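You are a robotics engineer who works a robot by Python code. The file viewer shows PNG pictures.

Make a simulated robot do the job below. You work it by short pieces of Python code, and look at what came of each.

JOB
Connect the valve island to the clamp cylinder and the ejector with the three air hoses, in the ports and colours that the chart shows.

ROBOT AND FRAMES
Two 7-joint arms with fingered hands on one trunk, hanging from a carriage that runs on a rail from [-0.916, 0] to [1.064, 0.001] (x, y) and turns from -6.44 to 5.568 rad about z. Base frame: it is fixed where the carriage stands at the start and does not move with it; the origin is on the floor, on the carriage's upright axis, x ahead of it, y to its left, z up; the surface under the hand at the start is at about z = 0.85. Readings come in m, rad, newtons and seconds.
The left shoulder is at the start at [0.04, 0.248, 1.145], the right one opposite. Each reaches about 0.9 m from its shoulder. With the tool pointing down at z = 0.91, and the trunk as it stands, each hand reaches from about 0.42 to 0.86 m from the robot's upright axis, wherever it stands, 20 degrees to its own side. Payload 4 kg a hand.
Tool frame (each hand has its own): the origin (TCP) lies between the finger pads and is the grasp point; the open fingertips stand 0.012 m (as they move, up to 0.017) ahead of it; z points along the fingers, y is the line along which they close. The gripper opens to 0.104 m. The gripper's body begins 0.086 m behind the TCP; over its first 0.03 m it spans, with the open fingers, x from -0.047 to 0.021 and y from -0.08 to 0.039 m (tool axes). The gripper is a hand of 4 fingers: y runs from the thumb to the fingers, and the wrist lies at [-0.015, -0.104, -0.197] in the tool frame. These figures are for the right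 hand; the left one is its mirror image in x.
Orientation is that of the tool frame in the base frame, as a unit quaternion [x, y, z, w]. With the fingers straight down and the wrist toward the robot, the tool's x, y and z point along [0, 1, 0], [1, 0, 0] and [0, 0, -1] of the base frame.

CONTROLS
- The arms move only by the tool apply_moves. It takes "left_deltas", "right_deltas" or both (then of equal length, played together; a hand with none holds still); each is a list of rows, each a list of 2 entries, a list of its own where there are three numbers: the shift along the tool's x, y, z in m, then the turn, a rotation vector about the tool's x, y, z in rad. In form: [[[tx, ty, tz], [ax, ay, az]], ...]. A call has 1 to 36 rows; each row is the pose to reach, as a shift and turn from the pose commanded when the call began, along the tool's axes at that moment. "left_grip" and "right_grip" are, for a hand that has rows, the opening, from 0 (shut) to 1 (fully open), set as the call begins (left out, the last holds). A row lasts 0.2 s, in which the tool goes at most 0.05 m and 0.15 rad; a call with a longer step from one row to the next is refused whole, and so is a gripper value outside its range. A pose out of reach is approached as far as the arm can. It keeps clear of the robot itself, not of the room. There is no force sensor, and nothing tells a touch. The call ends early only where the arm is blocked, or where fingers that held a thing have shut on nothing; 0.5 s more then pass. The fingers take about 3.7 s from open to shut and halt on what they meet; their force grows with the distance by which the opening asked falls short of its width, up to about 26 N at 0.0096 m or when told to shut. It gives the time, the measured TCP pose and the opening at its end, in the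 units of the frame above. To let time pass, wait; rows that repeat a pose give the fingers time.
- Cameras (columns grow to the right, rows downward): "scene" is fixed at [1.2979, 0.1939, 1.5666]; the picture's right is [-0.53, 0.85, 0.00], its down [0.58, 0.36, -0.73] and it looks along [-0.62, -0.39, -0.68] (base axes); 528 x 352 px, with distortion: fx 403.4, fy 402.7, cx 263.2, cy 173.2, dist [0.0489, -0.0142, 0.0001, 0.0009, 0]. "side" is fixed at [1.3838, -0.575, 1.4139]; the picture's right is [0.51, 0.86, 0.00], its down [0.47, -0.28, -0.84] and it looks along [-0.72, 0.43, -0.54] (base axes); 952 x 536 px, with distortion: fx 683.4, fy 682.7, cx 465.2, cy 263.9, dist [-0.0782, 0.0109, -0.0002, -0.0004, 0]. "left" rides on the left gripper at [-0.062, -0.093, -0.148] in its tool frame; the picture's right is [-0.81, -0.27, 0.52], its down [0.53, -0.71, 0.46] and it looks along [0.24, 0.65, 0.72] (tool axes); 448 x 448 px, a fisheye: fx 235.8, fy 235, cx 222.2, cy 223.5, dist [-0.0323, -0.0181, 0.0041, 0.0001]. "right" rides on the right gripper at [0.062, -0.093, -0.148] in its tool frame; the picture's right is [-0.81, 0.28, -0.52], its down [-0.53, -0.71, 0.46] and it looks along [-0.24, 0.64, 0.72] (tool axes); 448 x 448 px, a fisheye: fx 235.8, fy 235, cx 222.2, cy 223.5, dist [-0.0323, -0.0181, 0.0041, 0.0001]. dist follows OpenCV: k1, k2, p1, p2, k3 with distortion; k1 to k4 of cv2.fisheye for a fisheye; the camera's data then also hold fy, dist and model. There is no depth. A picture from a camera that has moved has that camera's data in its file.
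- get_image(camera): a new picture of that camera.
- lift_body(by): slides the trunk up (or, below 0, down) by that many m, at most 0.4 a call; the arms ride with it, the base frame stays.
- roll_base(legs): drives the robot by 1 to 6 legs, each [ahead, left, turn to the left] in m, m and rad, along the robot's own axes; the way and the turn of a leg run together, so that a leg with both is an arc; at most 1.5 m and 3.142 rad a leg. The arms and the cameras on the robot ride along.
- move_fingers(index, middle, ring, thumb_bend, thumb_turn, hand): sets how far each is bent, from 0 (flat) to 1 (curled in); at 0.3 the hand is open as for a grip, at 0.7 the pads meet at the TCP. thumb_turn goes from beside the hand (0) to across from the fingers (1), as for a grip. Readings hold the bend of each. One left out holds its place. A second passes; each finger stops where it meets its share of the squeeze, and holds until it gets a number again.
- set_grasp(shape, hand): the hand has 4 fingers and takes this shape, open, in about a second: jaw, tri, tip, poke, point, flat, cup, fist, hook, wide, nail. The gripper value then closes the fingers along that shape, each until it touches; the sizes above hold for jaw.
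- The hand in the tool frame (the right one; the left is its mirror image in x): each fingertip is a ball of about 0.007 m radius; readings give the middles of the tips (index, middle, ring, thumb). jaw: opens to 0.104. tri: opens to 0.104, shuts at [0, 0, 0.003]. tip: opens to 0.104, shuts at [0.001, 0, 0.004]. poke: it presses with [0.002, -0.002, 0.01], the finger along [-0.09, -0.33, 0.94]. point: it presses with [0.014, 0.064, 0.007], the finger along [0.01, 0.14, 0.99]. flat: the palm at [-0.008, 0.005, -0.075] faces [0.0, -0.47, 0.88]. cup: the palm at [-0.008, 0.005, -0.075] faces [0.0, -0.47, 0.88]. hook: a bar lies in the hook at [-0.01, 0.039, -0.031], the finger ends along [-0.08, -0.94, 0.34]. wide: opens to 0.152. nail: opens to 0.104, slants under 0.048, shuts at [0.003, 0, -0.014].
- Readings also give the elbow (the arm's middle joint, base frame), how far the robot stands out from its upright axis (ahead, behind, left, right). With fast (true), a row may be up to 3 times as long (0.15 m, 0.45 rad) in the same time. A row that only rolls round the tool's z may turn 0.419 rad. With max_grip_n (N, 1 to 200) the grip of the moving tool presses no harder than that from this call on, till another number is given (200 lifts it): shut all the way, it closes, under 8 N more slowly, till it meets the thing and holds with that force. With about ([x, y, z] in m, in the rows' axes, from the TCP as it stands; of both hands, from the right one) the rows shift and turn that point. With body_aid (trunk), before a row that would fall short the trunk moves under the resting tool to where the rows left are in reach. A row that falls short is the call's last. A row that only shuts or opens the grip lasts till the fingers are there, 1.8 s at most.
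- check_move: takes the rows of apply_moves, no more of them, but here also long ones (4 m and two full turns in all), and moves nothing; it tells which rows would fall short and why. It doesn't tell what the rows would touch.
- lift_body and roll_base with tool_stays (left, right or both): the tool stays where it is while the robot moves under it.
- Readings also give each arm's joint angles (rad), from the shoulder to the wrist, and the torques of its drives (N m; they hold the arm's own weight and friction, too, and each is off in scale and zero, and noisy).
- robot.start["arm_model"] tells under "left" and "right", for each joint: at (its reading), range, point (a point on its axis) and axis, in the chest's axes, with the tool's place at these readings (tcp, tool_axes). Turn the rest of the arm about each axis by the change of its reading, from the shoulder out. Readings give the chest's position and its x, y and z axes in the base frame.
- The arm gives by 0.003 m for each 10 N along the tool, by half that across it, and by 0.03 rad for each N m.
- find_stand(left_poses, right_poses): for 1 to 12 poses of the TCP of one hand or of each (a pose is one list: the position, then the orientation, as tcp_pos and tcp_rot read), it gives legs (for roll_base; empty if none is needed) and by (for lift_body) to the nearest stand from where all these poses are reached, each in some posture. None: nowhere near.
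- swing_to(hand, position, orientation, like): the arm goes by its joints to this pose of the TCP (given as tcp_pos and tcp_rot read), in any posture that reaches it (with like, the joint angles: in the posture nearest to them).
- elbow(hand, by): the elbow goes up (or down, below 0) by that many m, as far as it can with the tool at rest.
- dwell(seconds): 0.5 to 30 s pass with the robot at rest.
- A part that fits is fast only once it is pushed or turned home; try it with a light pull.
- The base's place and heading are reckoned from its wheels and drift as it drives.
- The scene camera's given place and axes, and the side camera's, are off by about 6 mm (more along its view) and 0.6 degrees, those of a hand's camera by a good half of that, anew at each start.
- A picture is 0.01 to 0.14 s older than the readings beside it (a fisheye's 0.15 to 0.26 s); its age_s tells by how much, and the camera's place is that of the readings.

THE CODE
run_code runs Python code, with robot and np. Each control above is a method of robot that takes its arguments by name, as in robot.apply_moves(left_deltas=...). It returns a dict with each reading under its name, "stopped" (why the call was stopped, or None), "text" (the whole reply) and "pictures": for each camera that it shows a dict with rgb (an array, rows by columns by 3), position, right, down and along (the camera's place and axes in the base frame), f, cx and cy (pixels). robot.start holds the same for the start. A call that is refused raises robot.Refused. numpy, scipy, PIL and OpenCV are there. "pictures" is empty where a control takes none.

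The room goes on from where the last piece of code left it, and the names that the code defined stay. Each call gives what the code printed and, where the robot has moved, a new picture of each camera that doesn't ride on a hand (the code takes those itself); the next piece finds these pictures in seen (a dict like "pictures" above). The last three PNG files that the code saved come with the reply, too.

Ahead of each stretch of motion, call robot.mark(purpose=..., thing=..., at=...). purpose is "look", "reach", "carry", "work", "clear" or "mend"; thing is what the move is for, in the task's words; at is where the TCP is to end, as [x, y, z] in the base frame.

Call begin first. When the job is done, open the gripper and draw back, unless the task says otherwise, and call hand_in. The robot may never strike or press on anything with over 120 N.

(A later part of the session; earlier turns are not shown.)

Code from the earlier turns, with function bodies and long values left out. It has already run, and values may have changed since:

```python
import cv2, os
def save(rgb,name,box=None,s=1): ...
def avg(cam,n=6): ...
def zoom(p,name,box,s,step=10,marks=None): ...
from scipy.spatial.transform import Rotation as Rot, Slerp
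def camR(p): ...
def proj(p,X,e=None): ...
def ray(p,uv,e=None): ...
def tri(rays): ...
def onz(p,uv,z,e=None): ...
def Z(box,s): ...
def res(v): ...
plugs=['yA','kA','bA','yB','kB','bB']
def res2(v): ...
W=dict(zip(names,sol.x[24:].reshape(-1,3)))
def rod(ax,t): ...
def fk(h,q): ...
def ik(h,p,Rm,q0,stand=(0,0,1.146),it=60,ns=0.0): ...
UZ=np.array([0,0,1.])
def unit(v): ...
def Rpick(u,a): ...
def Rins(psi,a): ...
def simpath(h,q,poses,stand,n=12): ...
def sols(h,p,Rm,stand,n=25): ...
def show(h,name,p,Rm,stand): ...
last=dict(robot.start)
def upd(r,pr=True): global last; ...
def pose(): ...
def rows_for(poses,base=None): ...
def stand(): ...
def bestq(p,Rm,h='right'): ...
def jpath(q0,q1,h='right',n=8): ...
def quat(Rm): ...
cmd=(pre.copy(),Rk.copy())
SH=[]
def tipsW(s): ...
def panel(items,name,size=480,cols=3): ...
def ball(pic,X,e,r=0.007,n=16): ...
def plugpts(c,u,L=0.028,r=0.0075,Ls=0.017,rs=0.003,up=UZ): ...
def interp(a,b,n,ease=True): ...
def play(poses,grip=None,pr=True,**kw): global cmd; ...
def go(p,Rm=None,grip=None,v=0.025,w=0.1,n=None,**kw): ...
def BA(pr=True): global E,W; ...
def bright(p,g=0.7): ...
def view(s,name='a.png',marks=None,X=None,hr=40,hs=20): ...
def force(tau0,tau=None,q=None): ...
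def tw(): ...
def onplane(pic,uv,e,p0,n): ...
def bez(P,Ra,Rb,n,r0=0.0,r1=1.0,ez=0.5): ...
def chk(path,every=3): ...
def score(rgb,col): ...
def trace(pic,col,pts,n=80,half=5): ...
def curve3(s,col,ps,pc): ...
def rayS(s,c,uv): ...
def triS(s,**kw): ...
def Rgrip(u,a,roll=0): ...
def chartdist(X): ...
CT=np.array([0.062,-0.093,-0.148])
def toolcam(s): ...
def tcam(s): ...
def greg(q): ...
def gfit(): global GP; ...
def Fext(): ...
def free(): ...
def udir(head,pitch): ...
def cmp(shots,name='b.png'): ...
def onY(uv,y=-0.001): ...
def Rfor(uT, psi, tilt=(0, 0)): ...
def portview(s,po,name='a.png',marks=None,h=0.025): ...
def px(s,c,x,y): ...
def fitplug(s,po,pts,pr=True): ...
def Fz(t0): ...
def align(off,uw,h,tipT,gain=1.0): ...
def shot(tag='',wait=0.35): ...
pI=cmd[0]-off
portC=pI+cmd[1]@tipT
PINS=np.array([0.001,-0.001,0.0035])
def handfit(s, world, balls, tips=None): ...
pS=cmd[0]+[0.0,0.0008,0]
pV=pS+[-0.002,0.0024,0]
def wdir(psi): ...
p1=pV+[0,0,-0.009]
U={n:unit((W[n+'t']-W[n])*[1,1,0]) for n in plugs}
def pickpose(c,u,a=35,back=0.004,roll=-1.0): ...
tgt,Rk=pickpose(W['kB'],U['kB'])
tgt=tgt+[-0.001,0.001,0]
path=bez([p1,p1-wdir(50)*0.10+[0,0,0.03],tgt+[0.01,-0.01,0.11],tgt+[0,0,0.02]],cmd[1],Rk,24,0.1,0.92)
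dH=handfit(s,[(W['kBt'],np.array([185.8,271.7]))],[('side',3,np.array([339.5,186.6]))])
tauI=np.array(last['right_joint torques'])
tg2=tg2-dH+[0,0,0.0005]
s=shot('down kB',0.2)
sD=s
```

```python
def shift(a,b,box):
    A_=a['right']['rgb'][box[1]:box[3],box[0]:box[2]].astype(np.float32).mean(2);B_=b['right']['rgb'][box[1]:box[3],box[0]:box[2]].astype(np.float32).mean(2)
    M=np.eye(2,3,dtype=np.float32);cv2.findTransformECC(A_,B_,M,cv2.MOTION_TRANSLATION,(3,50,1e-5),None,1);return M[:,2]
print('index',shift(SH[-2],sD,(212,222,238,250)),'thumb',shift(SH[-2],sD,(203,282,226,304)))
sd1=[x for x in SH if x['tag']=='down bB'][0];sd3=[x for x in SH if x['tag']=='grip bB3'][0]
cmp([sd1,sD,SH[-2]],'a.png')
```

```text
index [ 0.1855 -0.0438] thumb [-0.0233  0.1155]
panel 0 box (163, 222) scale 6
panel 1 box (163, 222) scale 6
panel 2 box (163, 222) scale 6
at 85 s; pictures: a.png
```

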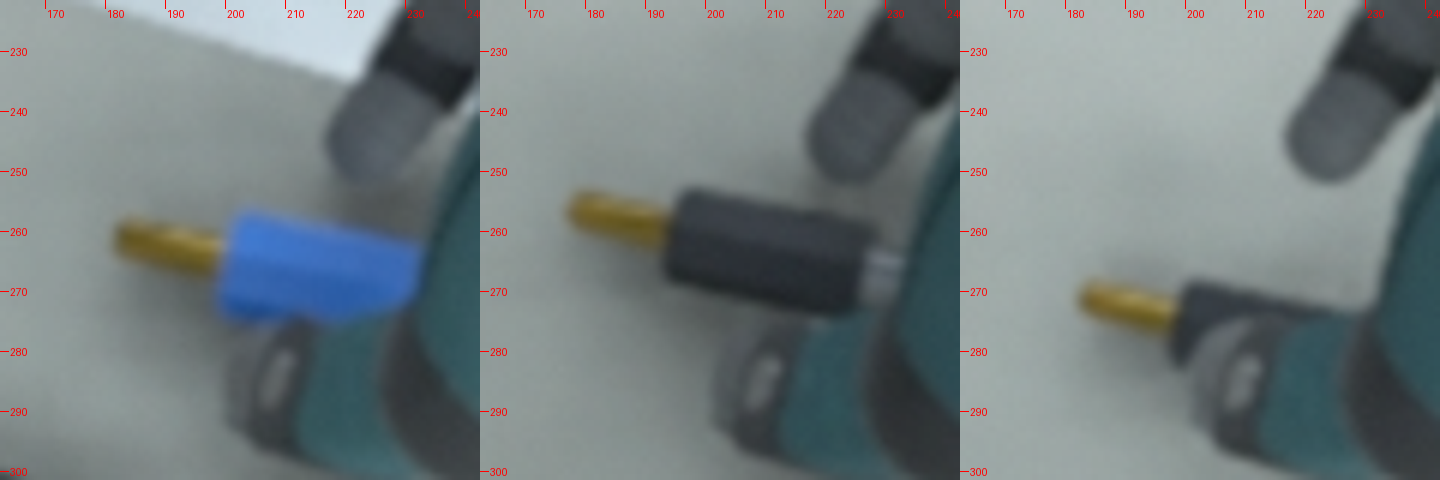

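```python
r=play([cmd],grip=0.0,max_grip_n=9);print(Fz(tauI));sG=shot('grip kB',0.2)
if last['right_opening']>0.007:
    robot.mark(purpose='carry',thing='black hose plug to the cylinder port OPEN',at=(W['open']+[0,0,0.028]).round(3).tolist())
    p0_=cmd[0].copy()
    r=play([(p0_+[0,0,dz],cmd[1]) for dz in (0.004,0.009,0.015,0.022,0.03)],grip=0.0,max_grip_n=16)
    s=shot('lift kB');cmp([sd3,sG,s],'a.png');view(s,'b.png')
```

```text
t 86.5 stopped None pos [0.352, -0.1937, 0.8613] open 0.0087 bend [0.67, 0.96, 0.99, 0.65, 1.0]
 tips [[0.0008, 0.0094, 0.0028], [-0.0087, -0.0028, -0.0531], [-0.0247, -0.0069, -0.0611], [0.0024, -0.0145, 0.0027]] 
 q [0.363, 0.695, -0.688, 1.506, 1.63, -1.569, -0.925] elb [0.1545, -0.443, 1.0874] tau [10.24, 5.31, 4.53, 4.34, 0.3, 0.25, -0.11]
 err [ 0.0012 -0.0027  0.0034] [-0.0003 -0.0011  0.002 ] chest [-0.0005, 0.0009, 1.3249]
[ 0.5 -1.1  4.2]
t 88.0 stopped None pos [0.3505, -0.1921, 0.8896] open 0.0094 bend [0.67, 1.0, 1.0, 0.65, 1.0]
 tips [[0.0008, 0.0094, 0.0028], [-0.0081, -0.0017, -0.0585], [-0.0248, -0.0036, -0.0661], [0.0013, -0.0143, 0.0034]] 
 q [0.365, 0.726, -0.665, 1.585, 1.656, -1.59, -0.862] elb [0.1534, -0.4465, 1.098] tau [11.74, 5.08, 5.39, 4.61, 0.95, -0.15, 0.02]
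 err [-0.0003 -0.0011  0.0017] [-0.0003 -0.0011  0.002 ] chest [-0.0007, 0.0011, 1.3249]
panel 0 box (163, 222) scale 6
panel 1 box (163, 222) scale 6
panel 2 box (163, 222) scale 6
panel 0 box (176, 226) scale 6
panel 1 box (328, 160) scale 12
panel 2 box (298, 86) scale 12
at 88 s; pictures: scene, side, a.png, b.png
```

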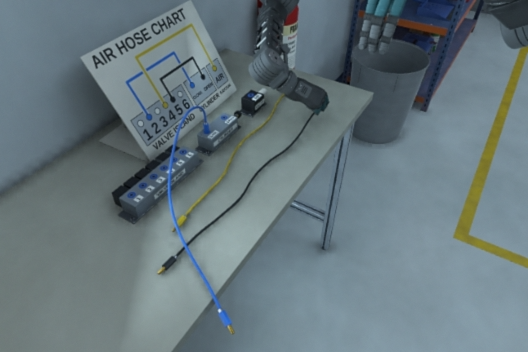

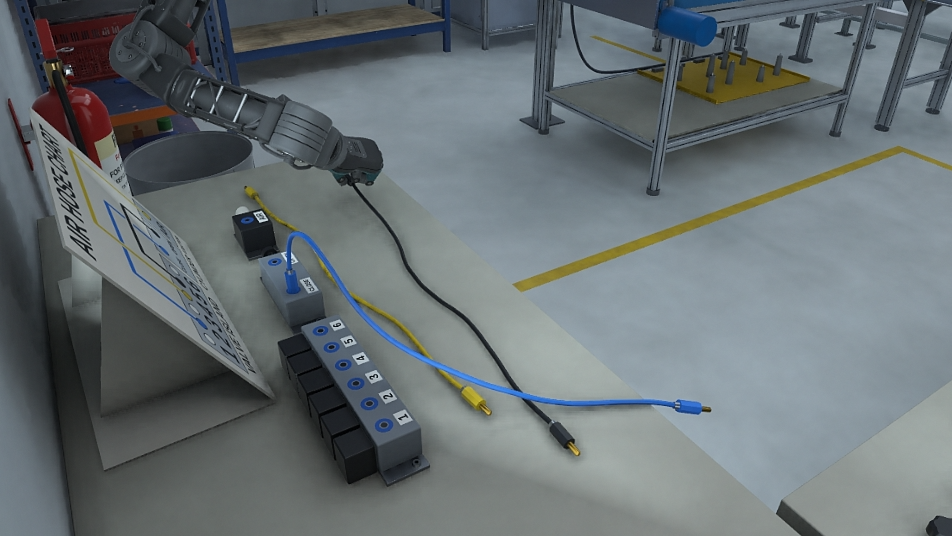

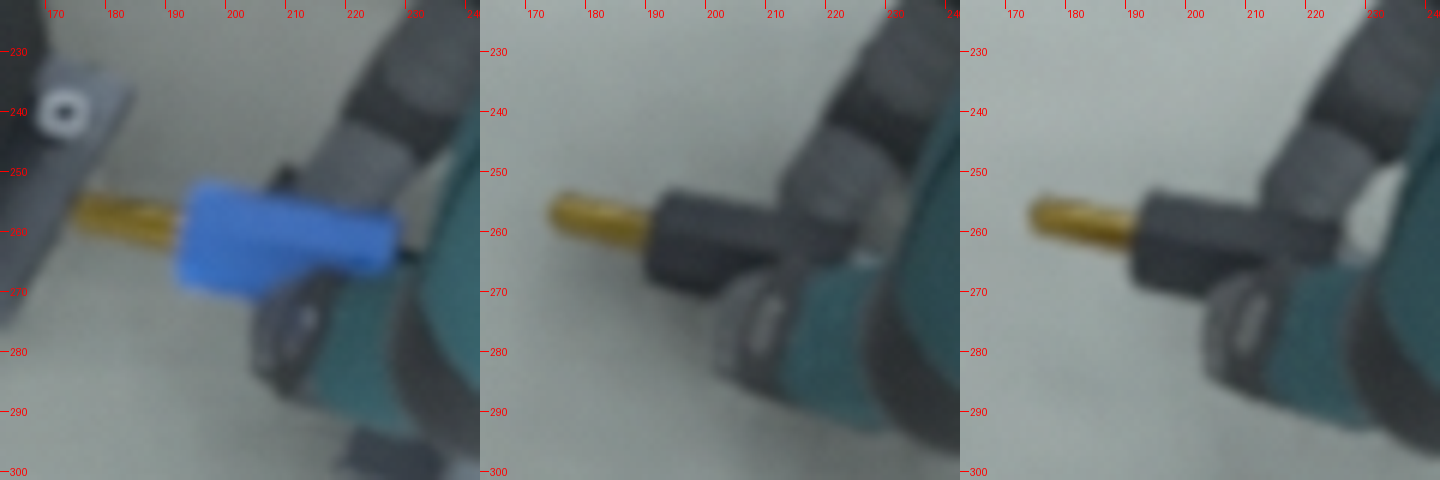

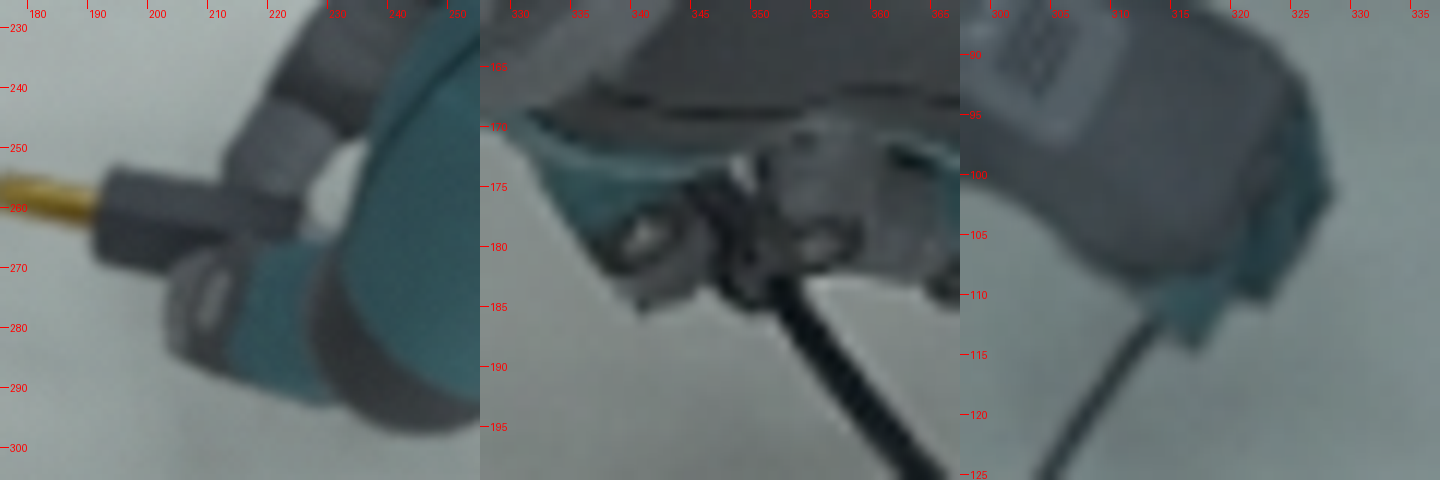

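```python
def Rz(d): return Rot.from_rotvec([0,0,np.radians(d)]).as_matrix()
def sm(t,a,b): x=np.clip((t-a)/(b-a),0,1);return 0.5*x+0.5*(0.5-0.5*np.cos(np.pi*x))
def carry(P,Rend,uT,n,pitch=(0.02,0.85),twist=(0.45,0.95),bump=0.0):
    Ra=cmd[1];u0=Ra@uT;u1=Rend@uT;ax=unit(np.cross(u0,u1));th=np.arccos(u0@u1)
    Rm=Rot.from_rotvec(ax*th).as_matrix()@Ra;tw_=np.degrees(Rot.from_matrix(Rend@Rm.T).as_rotvec()[2]);print('twist',tw_)
    pos=bez(P,Ra,Ra,n);out=[]
    for i in range(n):
        t=(i+1)/n
        out.append((pos[i][0],Rz(tw_*sm(t,*twist)+bump*np.sin(np.pi*min(t/twist[1],1))**2)@Rot.from_rotvec(ax*th*sm(t,*pitch)).as_matrix()@Ra))
    out[-1]=(out[-1][0],Rend);return out
tipT=onY((177.6,257.4),-0.003);fr=onY((193,261),-0.0027);print(tipT,fr,unit(tipT-fr))
uT=unit([np.cos(np.radians(32)),-0.05,np.sin(np.radians(32))]);tipT=np.array([0.0305,-0.004,0.0215])
R2=Rfor(uT,32);dC=np.array([0.0003,0.0004,0.002])
tgt=W['open']+[0,0,0.013]-R2@tipT-dC
path=carry([cmd[0],[0.39,-0.27,0.97],tgt+[-0.03,0.0,0.04],tgt],R2,uT,26,bump=14)
print([round(min(chartdist(p+Rm@[-.015,-.104,-.197])-.06,chartdist(p+Rm@CT)-.03),3) for p,Rm in path[::2]])
if chk(path,5):
    r=play(path);free()
    s=shot('hover kB');portview(s,'open',h=0.025)
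```

```text
[ 0.0285 -0.003   0.0216] [ 0.0169 -0.0027  0.014 ] [ 0.8357 -0.0216  0.5488]
twist -35.150135356258595
[np.float64(0.183), np.float64(0.185), np.float64(0.186), np.float64(0.181), np.float64(0.167), np.float64(0.143), np.float64(0.114), np.float64(0.092), np.float64(0.082), np.float64(0.086), np.float64(0.097), np.float64(0.108), np.float64(0.114)]
max step 0.0179083751982029 0.11668099347054456
[ 0.372 -0.226  0.919] cam [ 0.371 -0.324  1.076] wr [ 0.461 -0.332  1.095]
[ 0.419 -0.282  0.951] cam [ 0.368 -0.394  1.089] wr [ 0.442 -0.393  1.143]
[ 0.481 -0.341  0.966] cam [ 0.361 -0.451  1.055] wr [ 0.402 -0.462  1.136]
[ 0.53  -0.378  0.962] cam [ 0.353 -0.419  0.998] wr [ 0.356 -0.437  1.088]
[ 0.553 -0.388  0.948] cam [ 0.369 -0.378  0.969] wr [ 0.36  -0.391  1.06 ]
every row is in reach
t 93.7 stopped None pos [0.5551, -0.3895, 0.9486] open 0.0086 bend [0.66, 1.0, 1.0, 0.66, 1.0]
 tips [[0.0011, 0.0113, 0.0041], [-0.0081, -0.0017, -0.0585], [-0.0248, -0.0036, -0.0661], [0.002, -0.0137, 0.0029]] 
 q [-0.218, 0.529, 0.079, 1.913, 0.623, -0.522, -1.264] elb [0.007, -0.4141, 1.0438] tau [6.11, 6.97, 4.79, 7.67, -0.01, 1.01, 0.02]
 err [-0.0001 -0.0015  0.0029] [ 0.0028 -0.0008 -0.0014] chest [-0.0008, 0.0013, 1.3251]
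panel 0 box (144, 214) scale 8
panel 1 box (247, 222) scale 15
panel 2 box (208, 95) scale 24
at 94 s; pictures: scene, side, a.png
```

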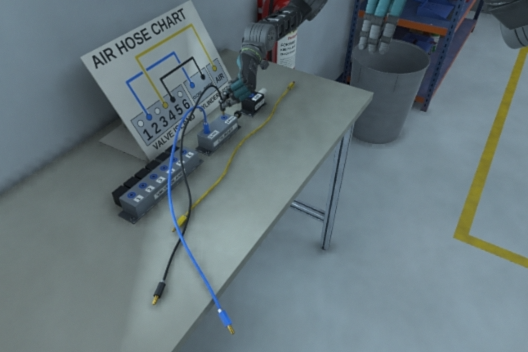

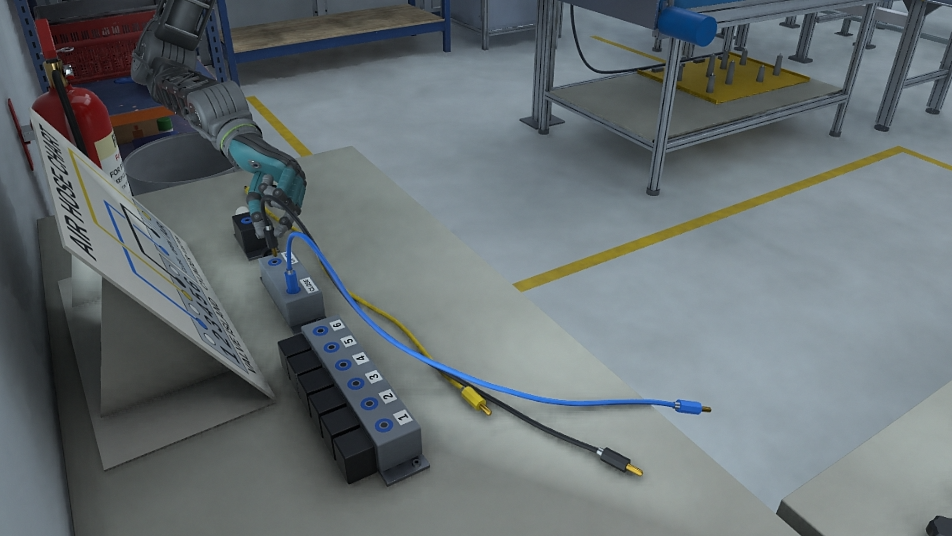

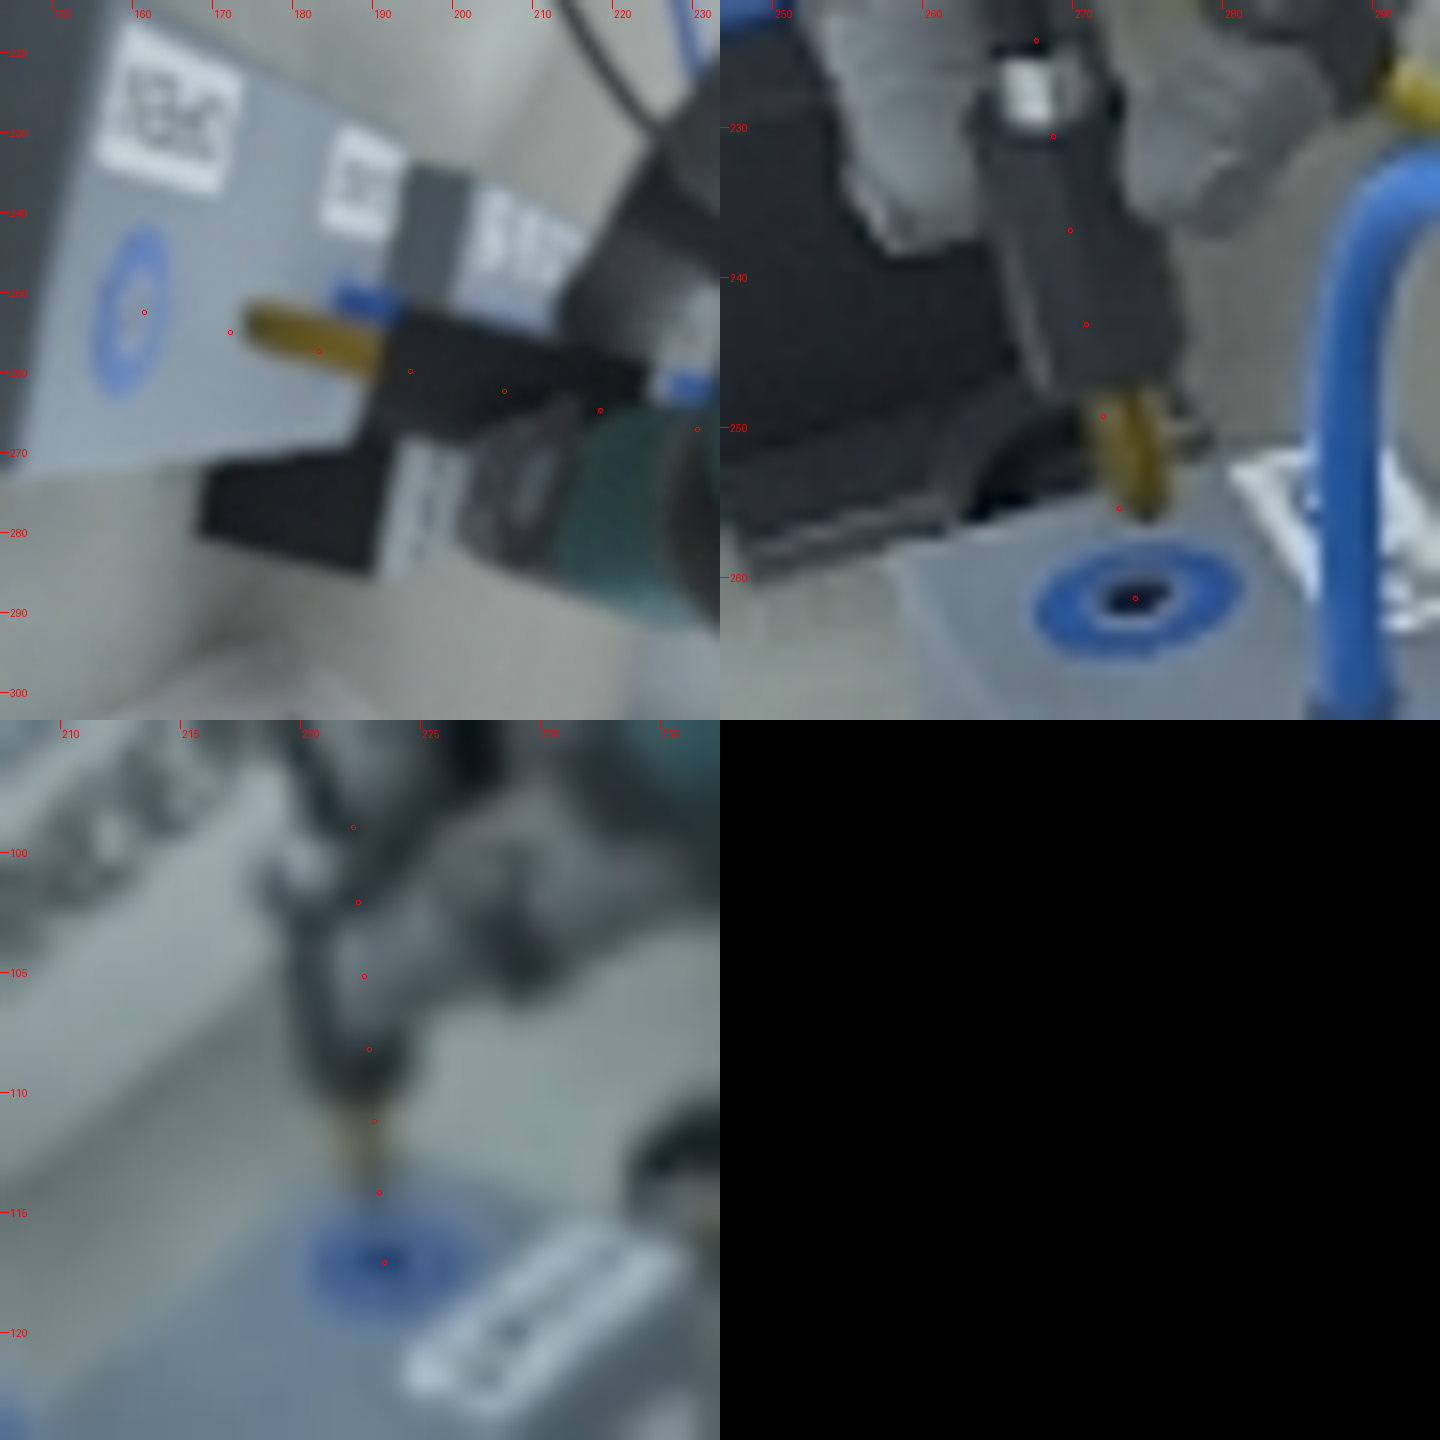

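```python
off,uw=fitplug(s,'open',dict(right=dict(port=(131,312),tip=(269,326),front=(388,358),rear=(645,432)),side=dict(port=(1135,598),tip=(1142,489),front=(1107,360),rear=(1052,125)),scene=dict(port=(384,1262),tip=(368,1172),front=(358,1062),rear=(322,892))))
print(cmd[1].T@uw)
pn,Rn=align(off,uw,0.0055,tipT,0.95);print('cam at stop',pn+[0,0,-0.016]+Rn@CT,'wrist',pn+[0,0,-0.016]+Rn@[-.015,-.104,-.197],'flange',pn+[0,0,-0.016]+Rn@[-.015,-.05,-.125],'thumb base',pn+[0,0,-0.016]+Rn@[.01,-.03,-.09])
```

```text
tip ball offset mm [ 3.4   1.62 14.1 ] +- [0.59 0.21 0.26] lean deg [-3.  4.] +- [1.5 0.5] res [-0.8 -0.1  0.1 -0.8  0.1  0.3  1.2 -0.  -0.5 -0.7  1.5  0.2 -0.9 -0.2 -1.8  1.1  0.8  0.3 -0.3  0.3]
[ 0.8884 -0.0209  0.4587]
cam at stop [ 0.3651 -0.3763  0.9321] wrist [ 0.3514 -0.3828  1.0228] flange [ 0.4348 -0.3726  0.9907] thumb base [ 0.4626 -0.366   0.9528]
at 94 s; pictures: none, as the robot has not moved
```

```python
r=go(pn,Rn,n=4);free()
s=shot('mouth kB');portview(s,'open',h=0.02)
```

```text
t 95.4 stopped None pos [0.5504, -0.3871, 0.9381] open 0.0086 bend [0.66, 1.0, 1.0, 0.66, 1.0]
 tips [[0.0011, 0.0113, 0.0041], [-0.0081, -0.0017, -0.0585], [-0.0248, -0.0036, -0.0661], [0.002, -0.0137, 0.0029]] 
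 q [-0.251, 0.499, 0.066, 1.904, 0.553, -0.438, -1.302] elb [-0.0013, -0.4082, 1.04] tau [6.22, 6.3, 4.2, 7.49, 0.04, 1.1, 0.02]
 err [0.0005 0.     0.0013] [ 0.0014 -0.0003  0.0007] chest [-0.0008, 0.0012, 1.3251]
panel 0 box (153, 214) scale 8
panel 1 box (248, 225) scale 15
panel 2 box (208, 96) scale 24
at 96 s; pictures: scene, side, a.png
```

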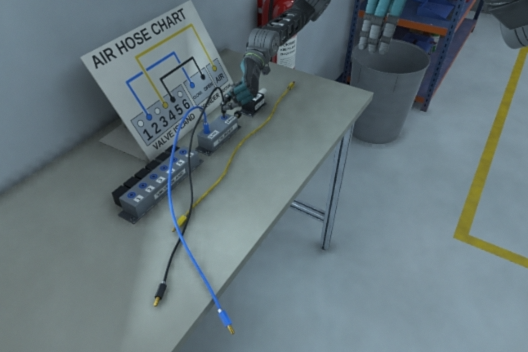

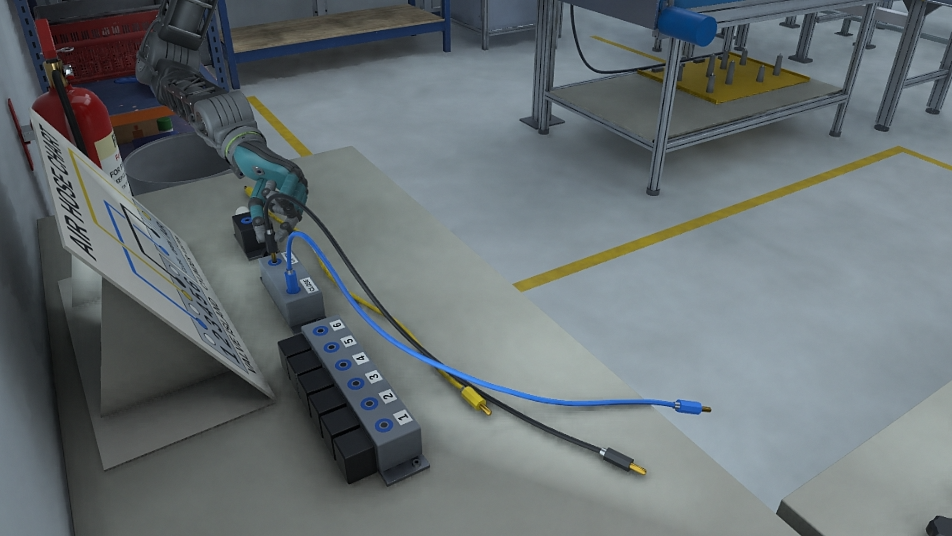

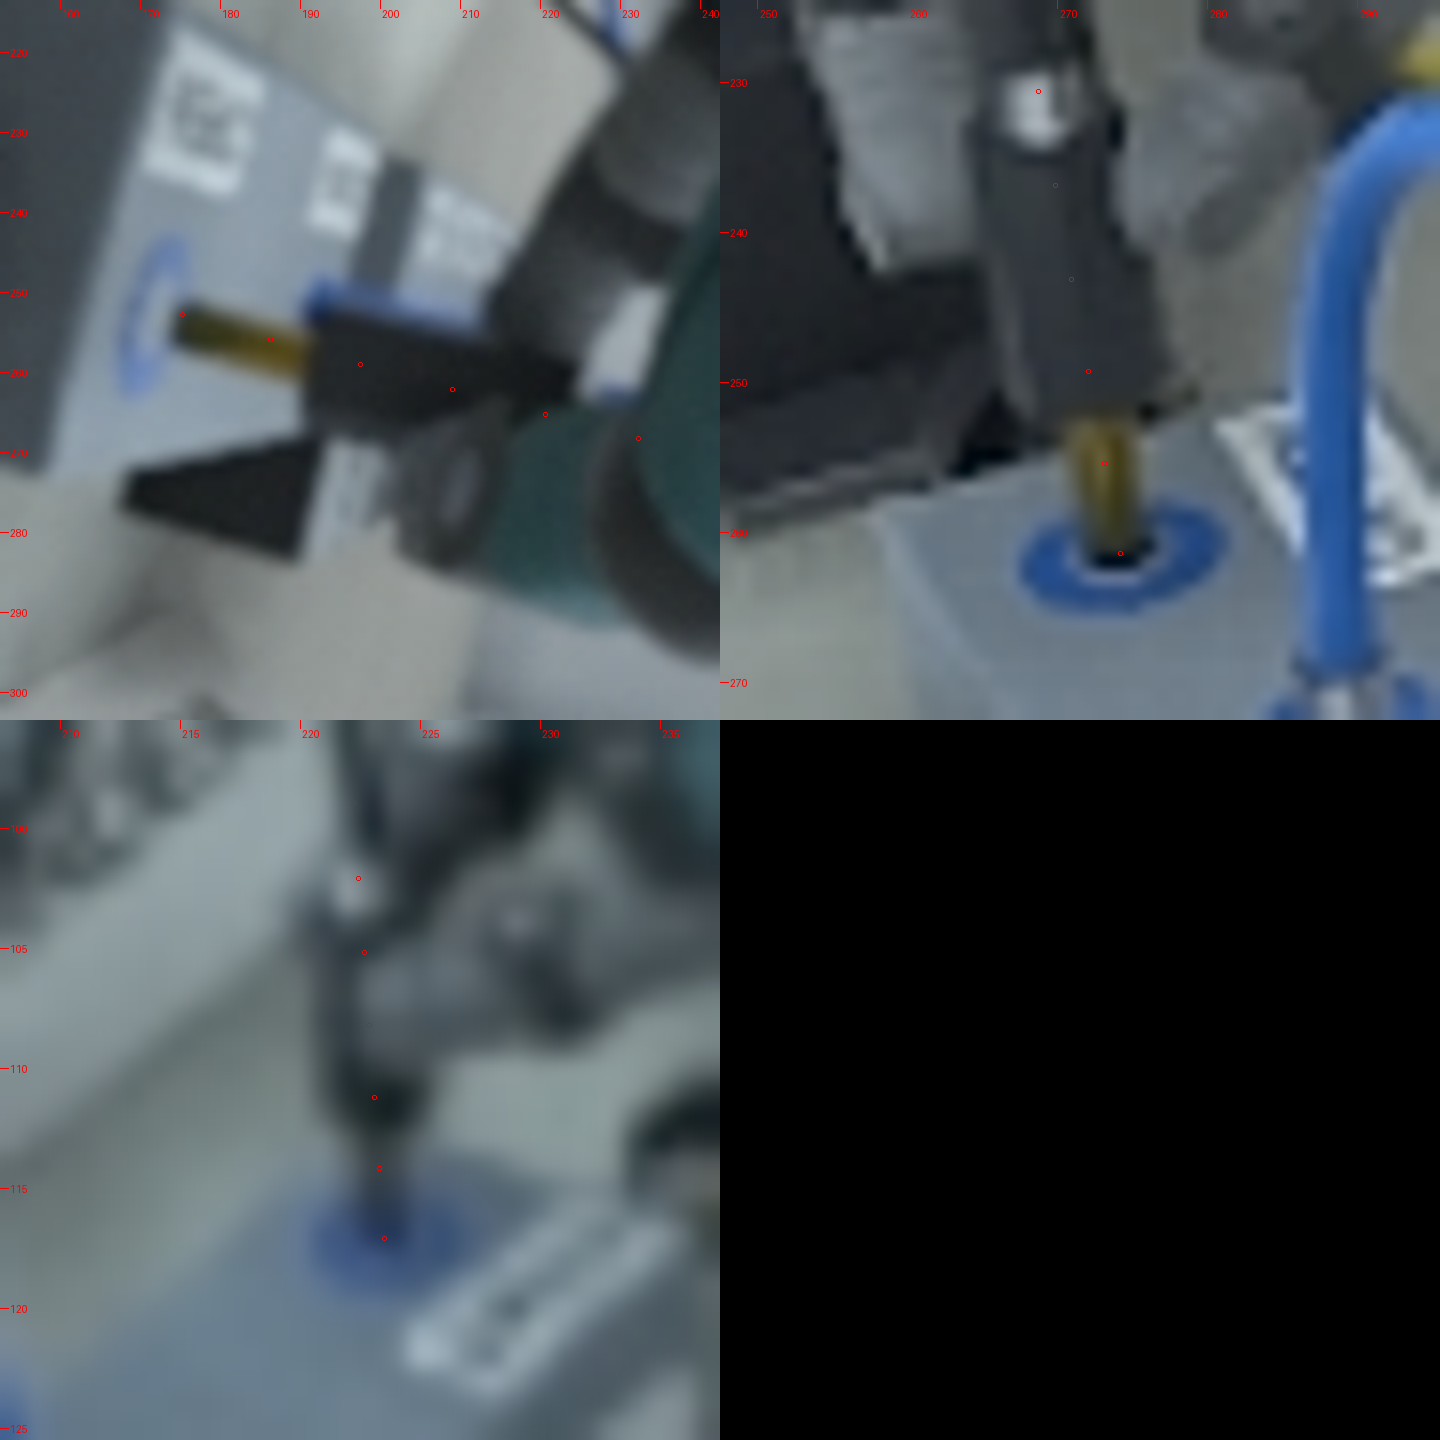

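```python
off,uw=fitplug(s,'open',dict(right=dict(port=(153,318),tip=(196,326),front=(314,358),rear=(573,432)),side=dict(port=(1120,553),tip=(1113,518),front=(1087,388),rear=(1048,142)),scene=dict(port=(384,1238),tip=(383,1205),front=(374,1103),rear=(366,915))))
def insert(off,po,col):
    global tauI,pI,portC
    robot.mark(purpose='work',thing='push the %s plug into %s'%(col,po),at=(cmd[0]-off+[0,0,-0.0135]).round(3).tolist())
    tauI=np.array(last['right_joint torques']);pI=cmd[0]-off;portC=pI+cmd[1]@tipT
    play([(pI+[0,0,z],cmd[1]) for z in (0.0035,0.0,-0.004,-0.008,-0.011,-0.0135)]);print(Fz(tauI),'portC-W',portC-W[po])
insert(off,'open','black')
s=shot('in kB');view(s,X=W['open']+[0,0,0.018],hs=20,hr=40)
```

```text
tip ball offset mm [-0.03  0.16  4.28] +- [0.6  0.21 0.26] lean deg [-0.1  0.1] +- [1.6 0.5] res [-1.  -0.8  0.2 -1.3 -0.1  0.   0.7 -0.6 -0.3 -1.4  1.5 -0.1 -0.3  0.  -0.7 -0.2  0.4  0.7 -0.   0. ]
t 97.5 stopped None pos [0.551, -0.3869, 0.9217] open 0.0069 bend [0.66, 1.0, 1.0, 0.66, 1.0]
 tips [[0.0036, 0.0107, 0.0051], [-0.0081, -0.0017, -0.0585], [-0.0248, -0.0036, -0.0661], [-0.001, -0.0119, 0.0024]] 
 q [-0.251, 0.499, 0.044, 1.864, 0.555, -0.389, -1.311] elb [-0.0013, -0.4082, 1.04] tau [5.27, 7.32, 4.22, 5.63, 0.11, 0.74, -0.02]
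 err [0.0011 0.0004 0.0027] [ 0.0015 -0.0021  0.0036] chest [-0.0006, 0.0012, 1.3251]
[-2.   1.3  3.1] portC-W [-0.0037 -0.0022 -0.0019]
panel 0 box (172, 224) scale 6
panel 1 box (252, 231) scale 12
panel 2 box (203, 92) scale 12
at 98 s; pictures: scene, side, a.png
```

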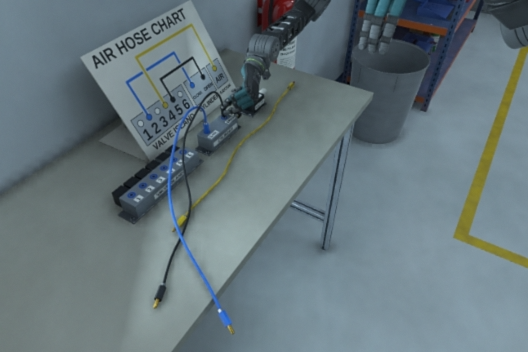

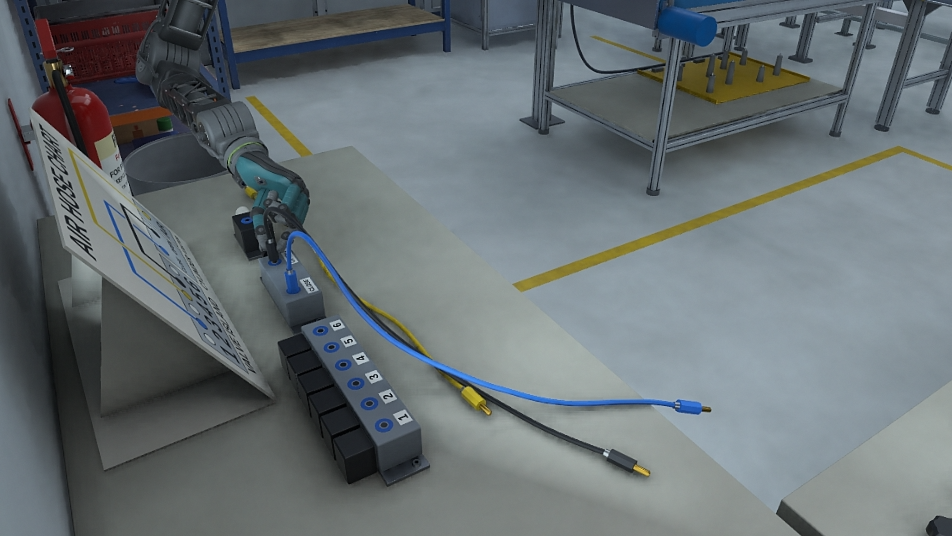

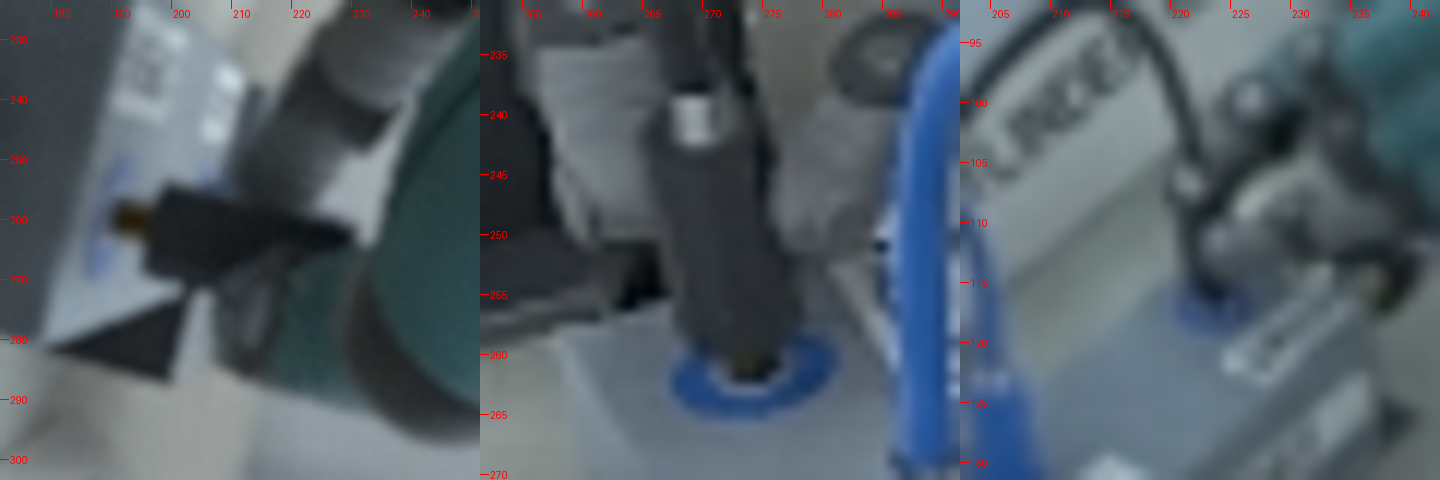

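```python
r=play([(pI+[-0.0005,0,-0.016],cmd[1])]);print(Fz(tauI))
def toshoulder(po,psi,dH,back=0.004,h=0.043,a=36):
    uS=unit([np.cos(np.radians(a)),-0.07,np.sin(np.radians(a))]);RS=Rfor(uS,psi)
    pS=W[po]-dH+[0,0,h]-RS@PINS;p1=cmd[0]+[0,0,back]
    path=[(p1,cmd[1])]*2+interp((p1,cmd[1]),(pS,RS),5)
    assert chk(path,0)
    play(path,grip=0.2);free()
toshoulder('open',36,np.array([0.0008,0.0002,0.0005]))
s=shot('shoulder kB');portview(s,'open',h=0.025)
```

```text
t 98.4 stopped None pos [0.55, -0.3874, 0.9218] open 0.0062 bend [0.67, 1.0, 1.0, 0.66, 1.0]
 tips [[0.0008, 0.0091, 0.0042], [-0.0081, -0.0017, -0.0585], [-0.0248, -0.0036, -0.0661], [-0.0001, -0.011, 0.0017]] 
 q [-0.251, 0.501, 0.042, 1.862, 0.555, -0.386, -1.312] elb [-0.0013, -0.4082, 1.04] tau [4.48, 6.58, 3.41, 3.92, 0.04, 0.21, 0.13]
 err [ 0.0006 -0.0001  0.0053] [ 0.0025 -0.0024  0.0019] chest [-0.0008, 0.0011, 1.3252]
[-4.5  1.6  7. ]
max step 0.005786764411074327 0.04497432223540101
every row is in reach
t 100.3 stopped None pos [0.5546, -0.3888, 0.9467] open 0.0219 bend [0.61, 0.94, 0.95, 0.62, 1.0]
 tips [[0.0001, 0.018, 0.0029], [-0.009, -0.0044, -0.0477], [-0.0251, -0.007, -0.0562], [-0.0004, -0.0181, 0.0026]] 
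 q [-0.188, 0.421, 0.117, 1.925, 0.525, -0.623, -1.192] elb [0.0173, -0.3849, 1.031] tau [6.28, 6.51, 3.7, 7.53, -0.04, 0.84, 0.09]
 err [ 0.0007 -0.0001  0.004 ] [ 0.0011 -0.0023 -0.0002] chest [-0.0008, 0.001, 1.3243]
panel 0 box (150, 215) scale 8
panel 1 box (247, 222) scale 15
panel 2 box (208, 95) scale 24
at 100 s; pictures: scene, side, a.png
```

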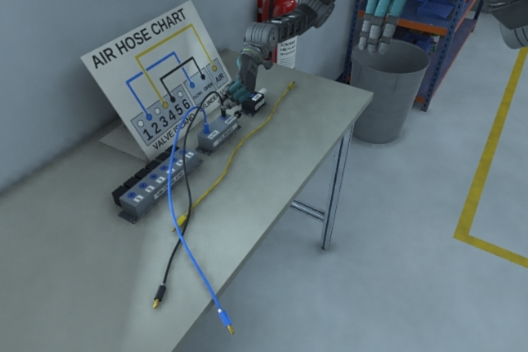

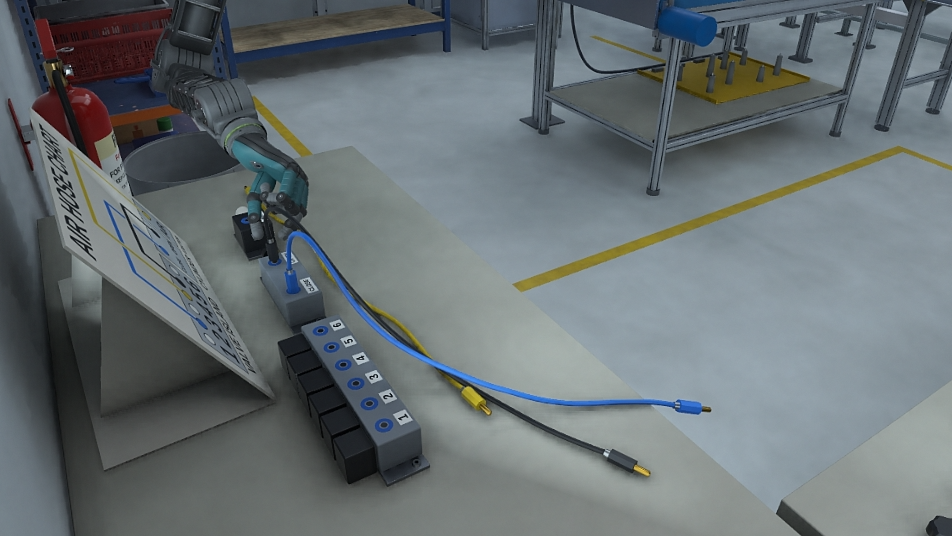

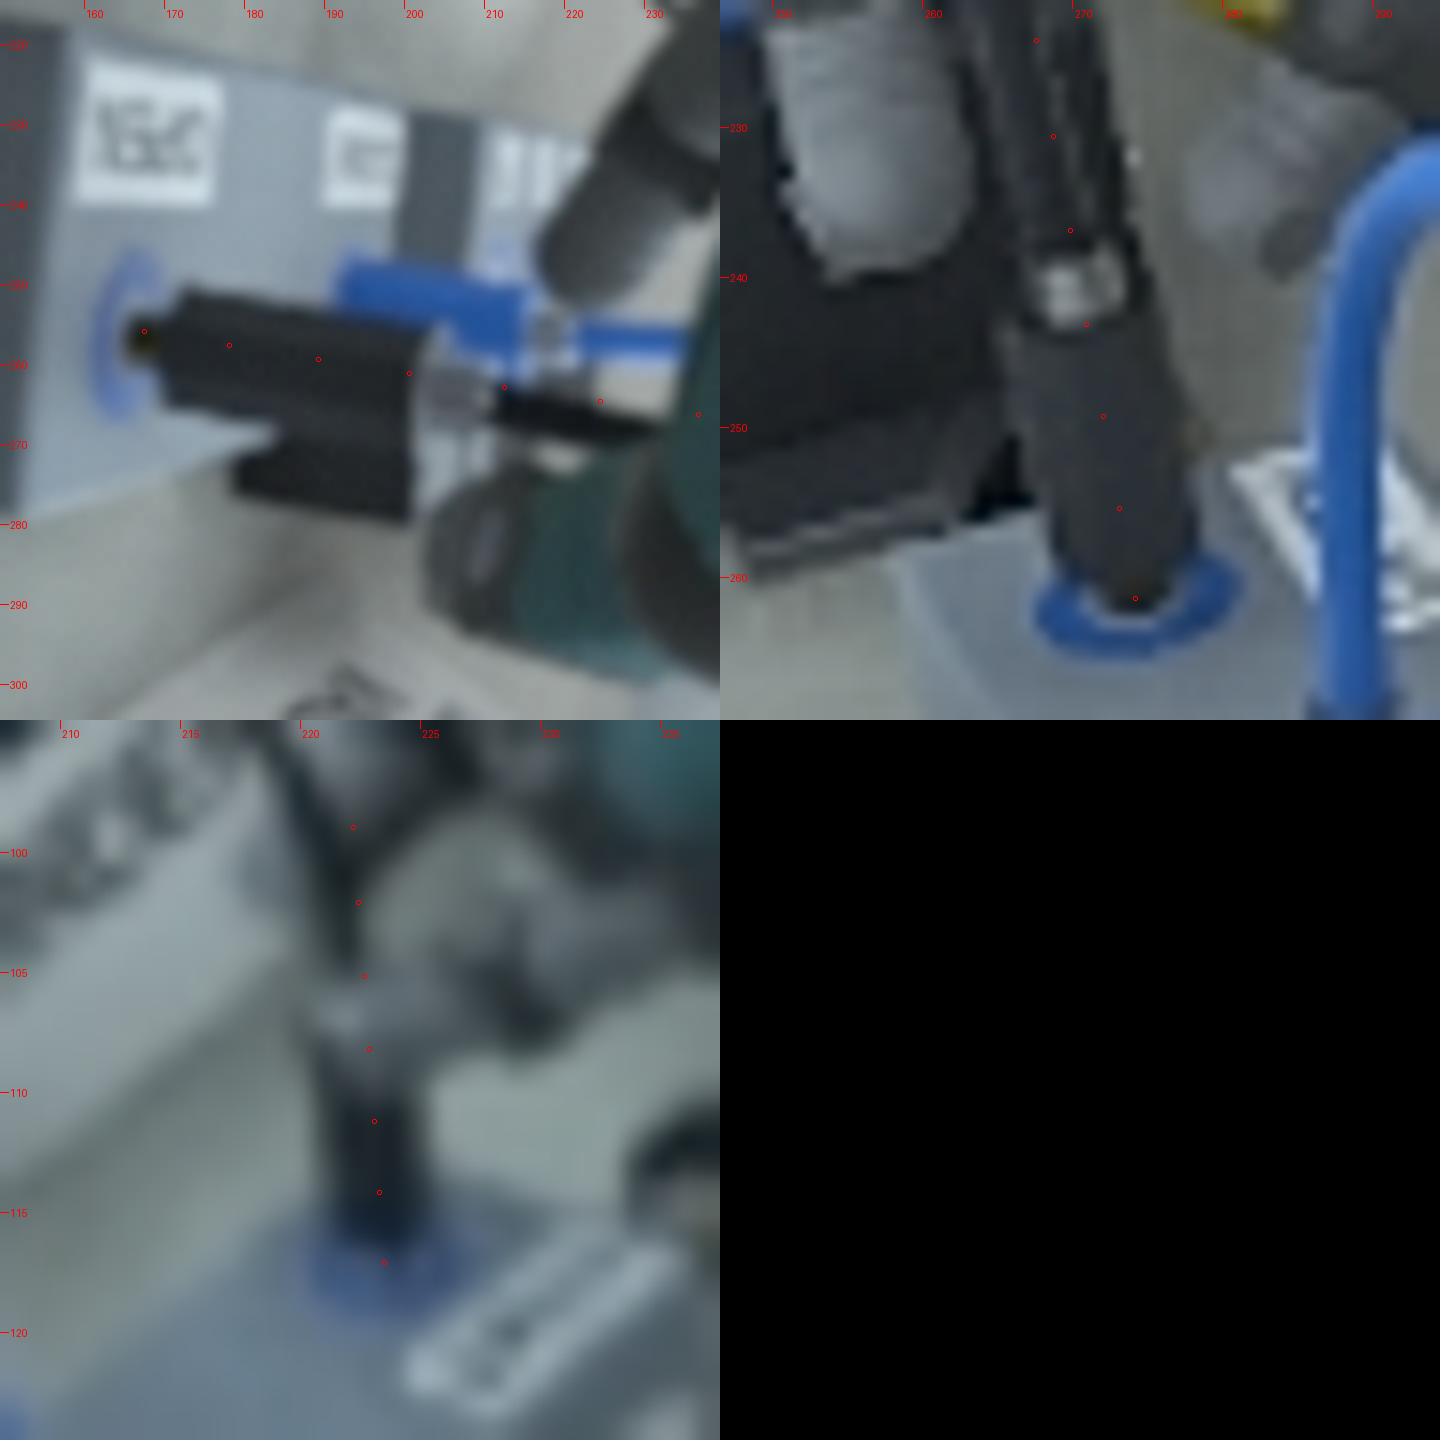

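```python
dH=handfit(s,[(W['open'],px(s,'right',138,338))],[('side',3,px(s,'side',893,200)),('side',0,px(s,'side',1243,205)),('scene',0,px(s,'scene',385,1035))],tips=np.array([[0,.018,.004],[0,0,0],[0,0,0],[0,-.0185,.003]]))
rel=cmd[0]+dH+cmd[1]@PINS-W['open'];print('pinch rel port',rel,onY(px(s,'right',548,417)))
```

```text
hand offset mm [ 1.6 -0.1  0.5] +- [0.8 0.4 0.4] [ 0.  -0.3 -1.3 -0.6  1.5  0.7  0.4 -0.2  0.4 -0.   0.1]
pinch rel port [ 0.0008 -0.0003  0.043 ] [-0.0019 -0.001   0.0044]
at 100 s; pictures: none, as the robot has not moved
```

```python
def hwy():
    w=unit(cmd[1][:,2]*[1,1,0]);return w,np.cross(UZ,w)
def press(po,col,rel,shiftw=0.0,shifty=0.0,cw=-0.0042,cy=-0.0028,dz=-0.030):
    global pS,tauI
    w,y=hwy();pS=cmd[0]-rel+[0,0,0.0425]
    robot.mark(purpose='work',thing='press the %s plug home in %s'%(col,po),at=(pS+[0,0,-0.009]).round(3).tolist())
    tauI=np.array(last['right_joint torques']);p1=cmd[0]+w*shiftw+y*shifty
    play([(p1,cmd[1])],grip=0.0,max_grip_n=11)
    if last['right_opening']>0.008: play([cmd],grip=0.0)
    play(interp(cmd,(pS+w*cw+y*cy+[0,0,dz],cmd[1]),9,False));print(Fz(tauI))
press('open','black',rel,0.0012,-0.0004)
s=shot('press kB');view(s,X=W['open']+[0,0,0.018],hs=20,hr=40)
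```

```text
t 101.0 stopped None pos [0.5542, -0.3903, 0.9459] open 0.0 bend [0.66, 0.93, 0.95, 0.69, 1.0]
 tips [[0.0003, 0.0083, 0.0044], [-0.009, -0.0036, -0.0472], [-0.0251, -0.007, -0.0562], [0.0, -0.0108, 0.0037]] 
 q [-0.187, 0.424, 0.117, 1.923, 0.527, -0.621, -1.192] elb [0.0148, -0.3874, 1.0266] tau [5.9, 6.29, 3.72, 7.44, 0.06, 0.79, 0.05]
 err [-0.0005 -0.0006  0.0032] [ 0.0011 -0.0023 -0.0002] chest [-0.0008, 0.0011, 1.3244]
t 103.0 stopped None pos [0.5538, -0.3871, 0.9312] open 0.0 bend [0.65, 1.0, 1.0, 0.7, 1.0]
 tips [[0.0015, 0.008, 0.0054], [-0.0085, -0.0021, -0.0576], [-0.0251, -0.004, -0.0649], [-0.0073, -0.0069, 0.0022]] 
 q [-0.215, 0.417, 0.101, 1.897, 0.525, -0.538, -1.21] elb [0.0064, -0.3821, 1.0284] tau [-5.88, 2.87, -1.09, -5.21, 0.12, -3.41, 0.47]
 err [0.0057 0.0011 0.019 ] [-0.0028 -0.0294  0.0016] chest [0.0008, -0.0, 1.3228]
[-3.8  1.7 25.3]
panel 0 box (163, 224) scale 6
panel 1 box (252, 231) scale 12
panel 2 box (203, 92) scale 12
at 103 s; pictures: scene, side, a.png
```

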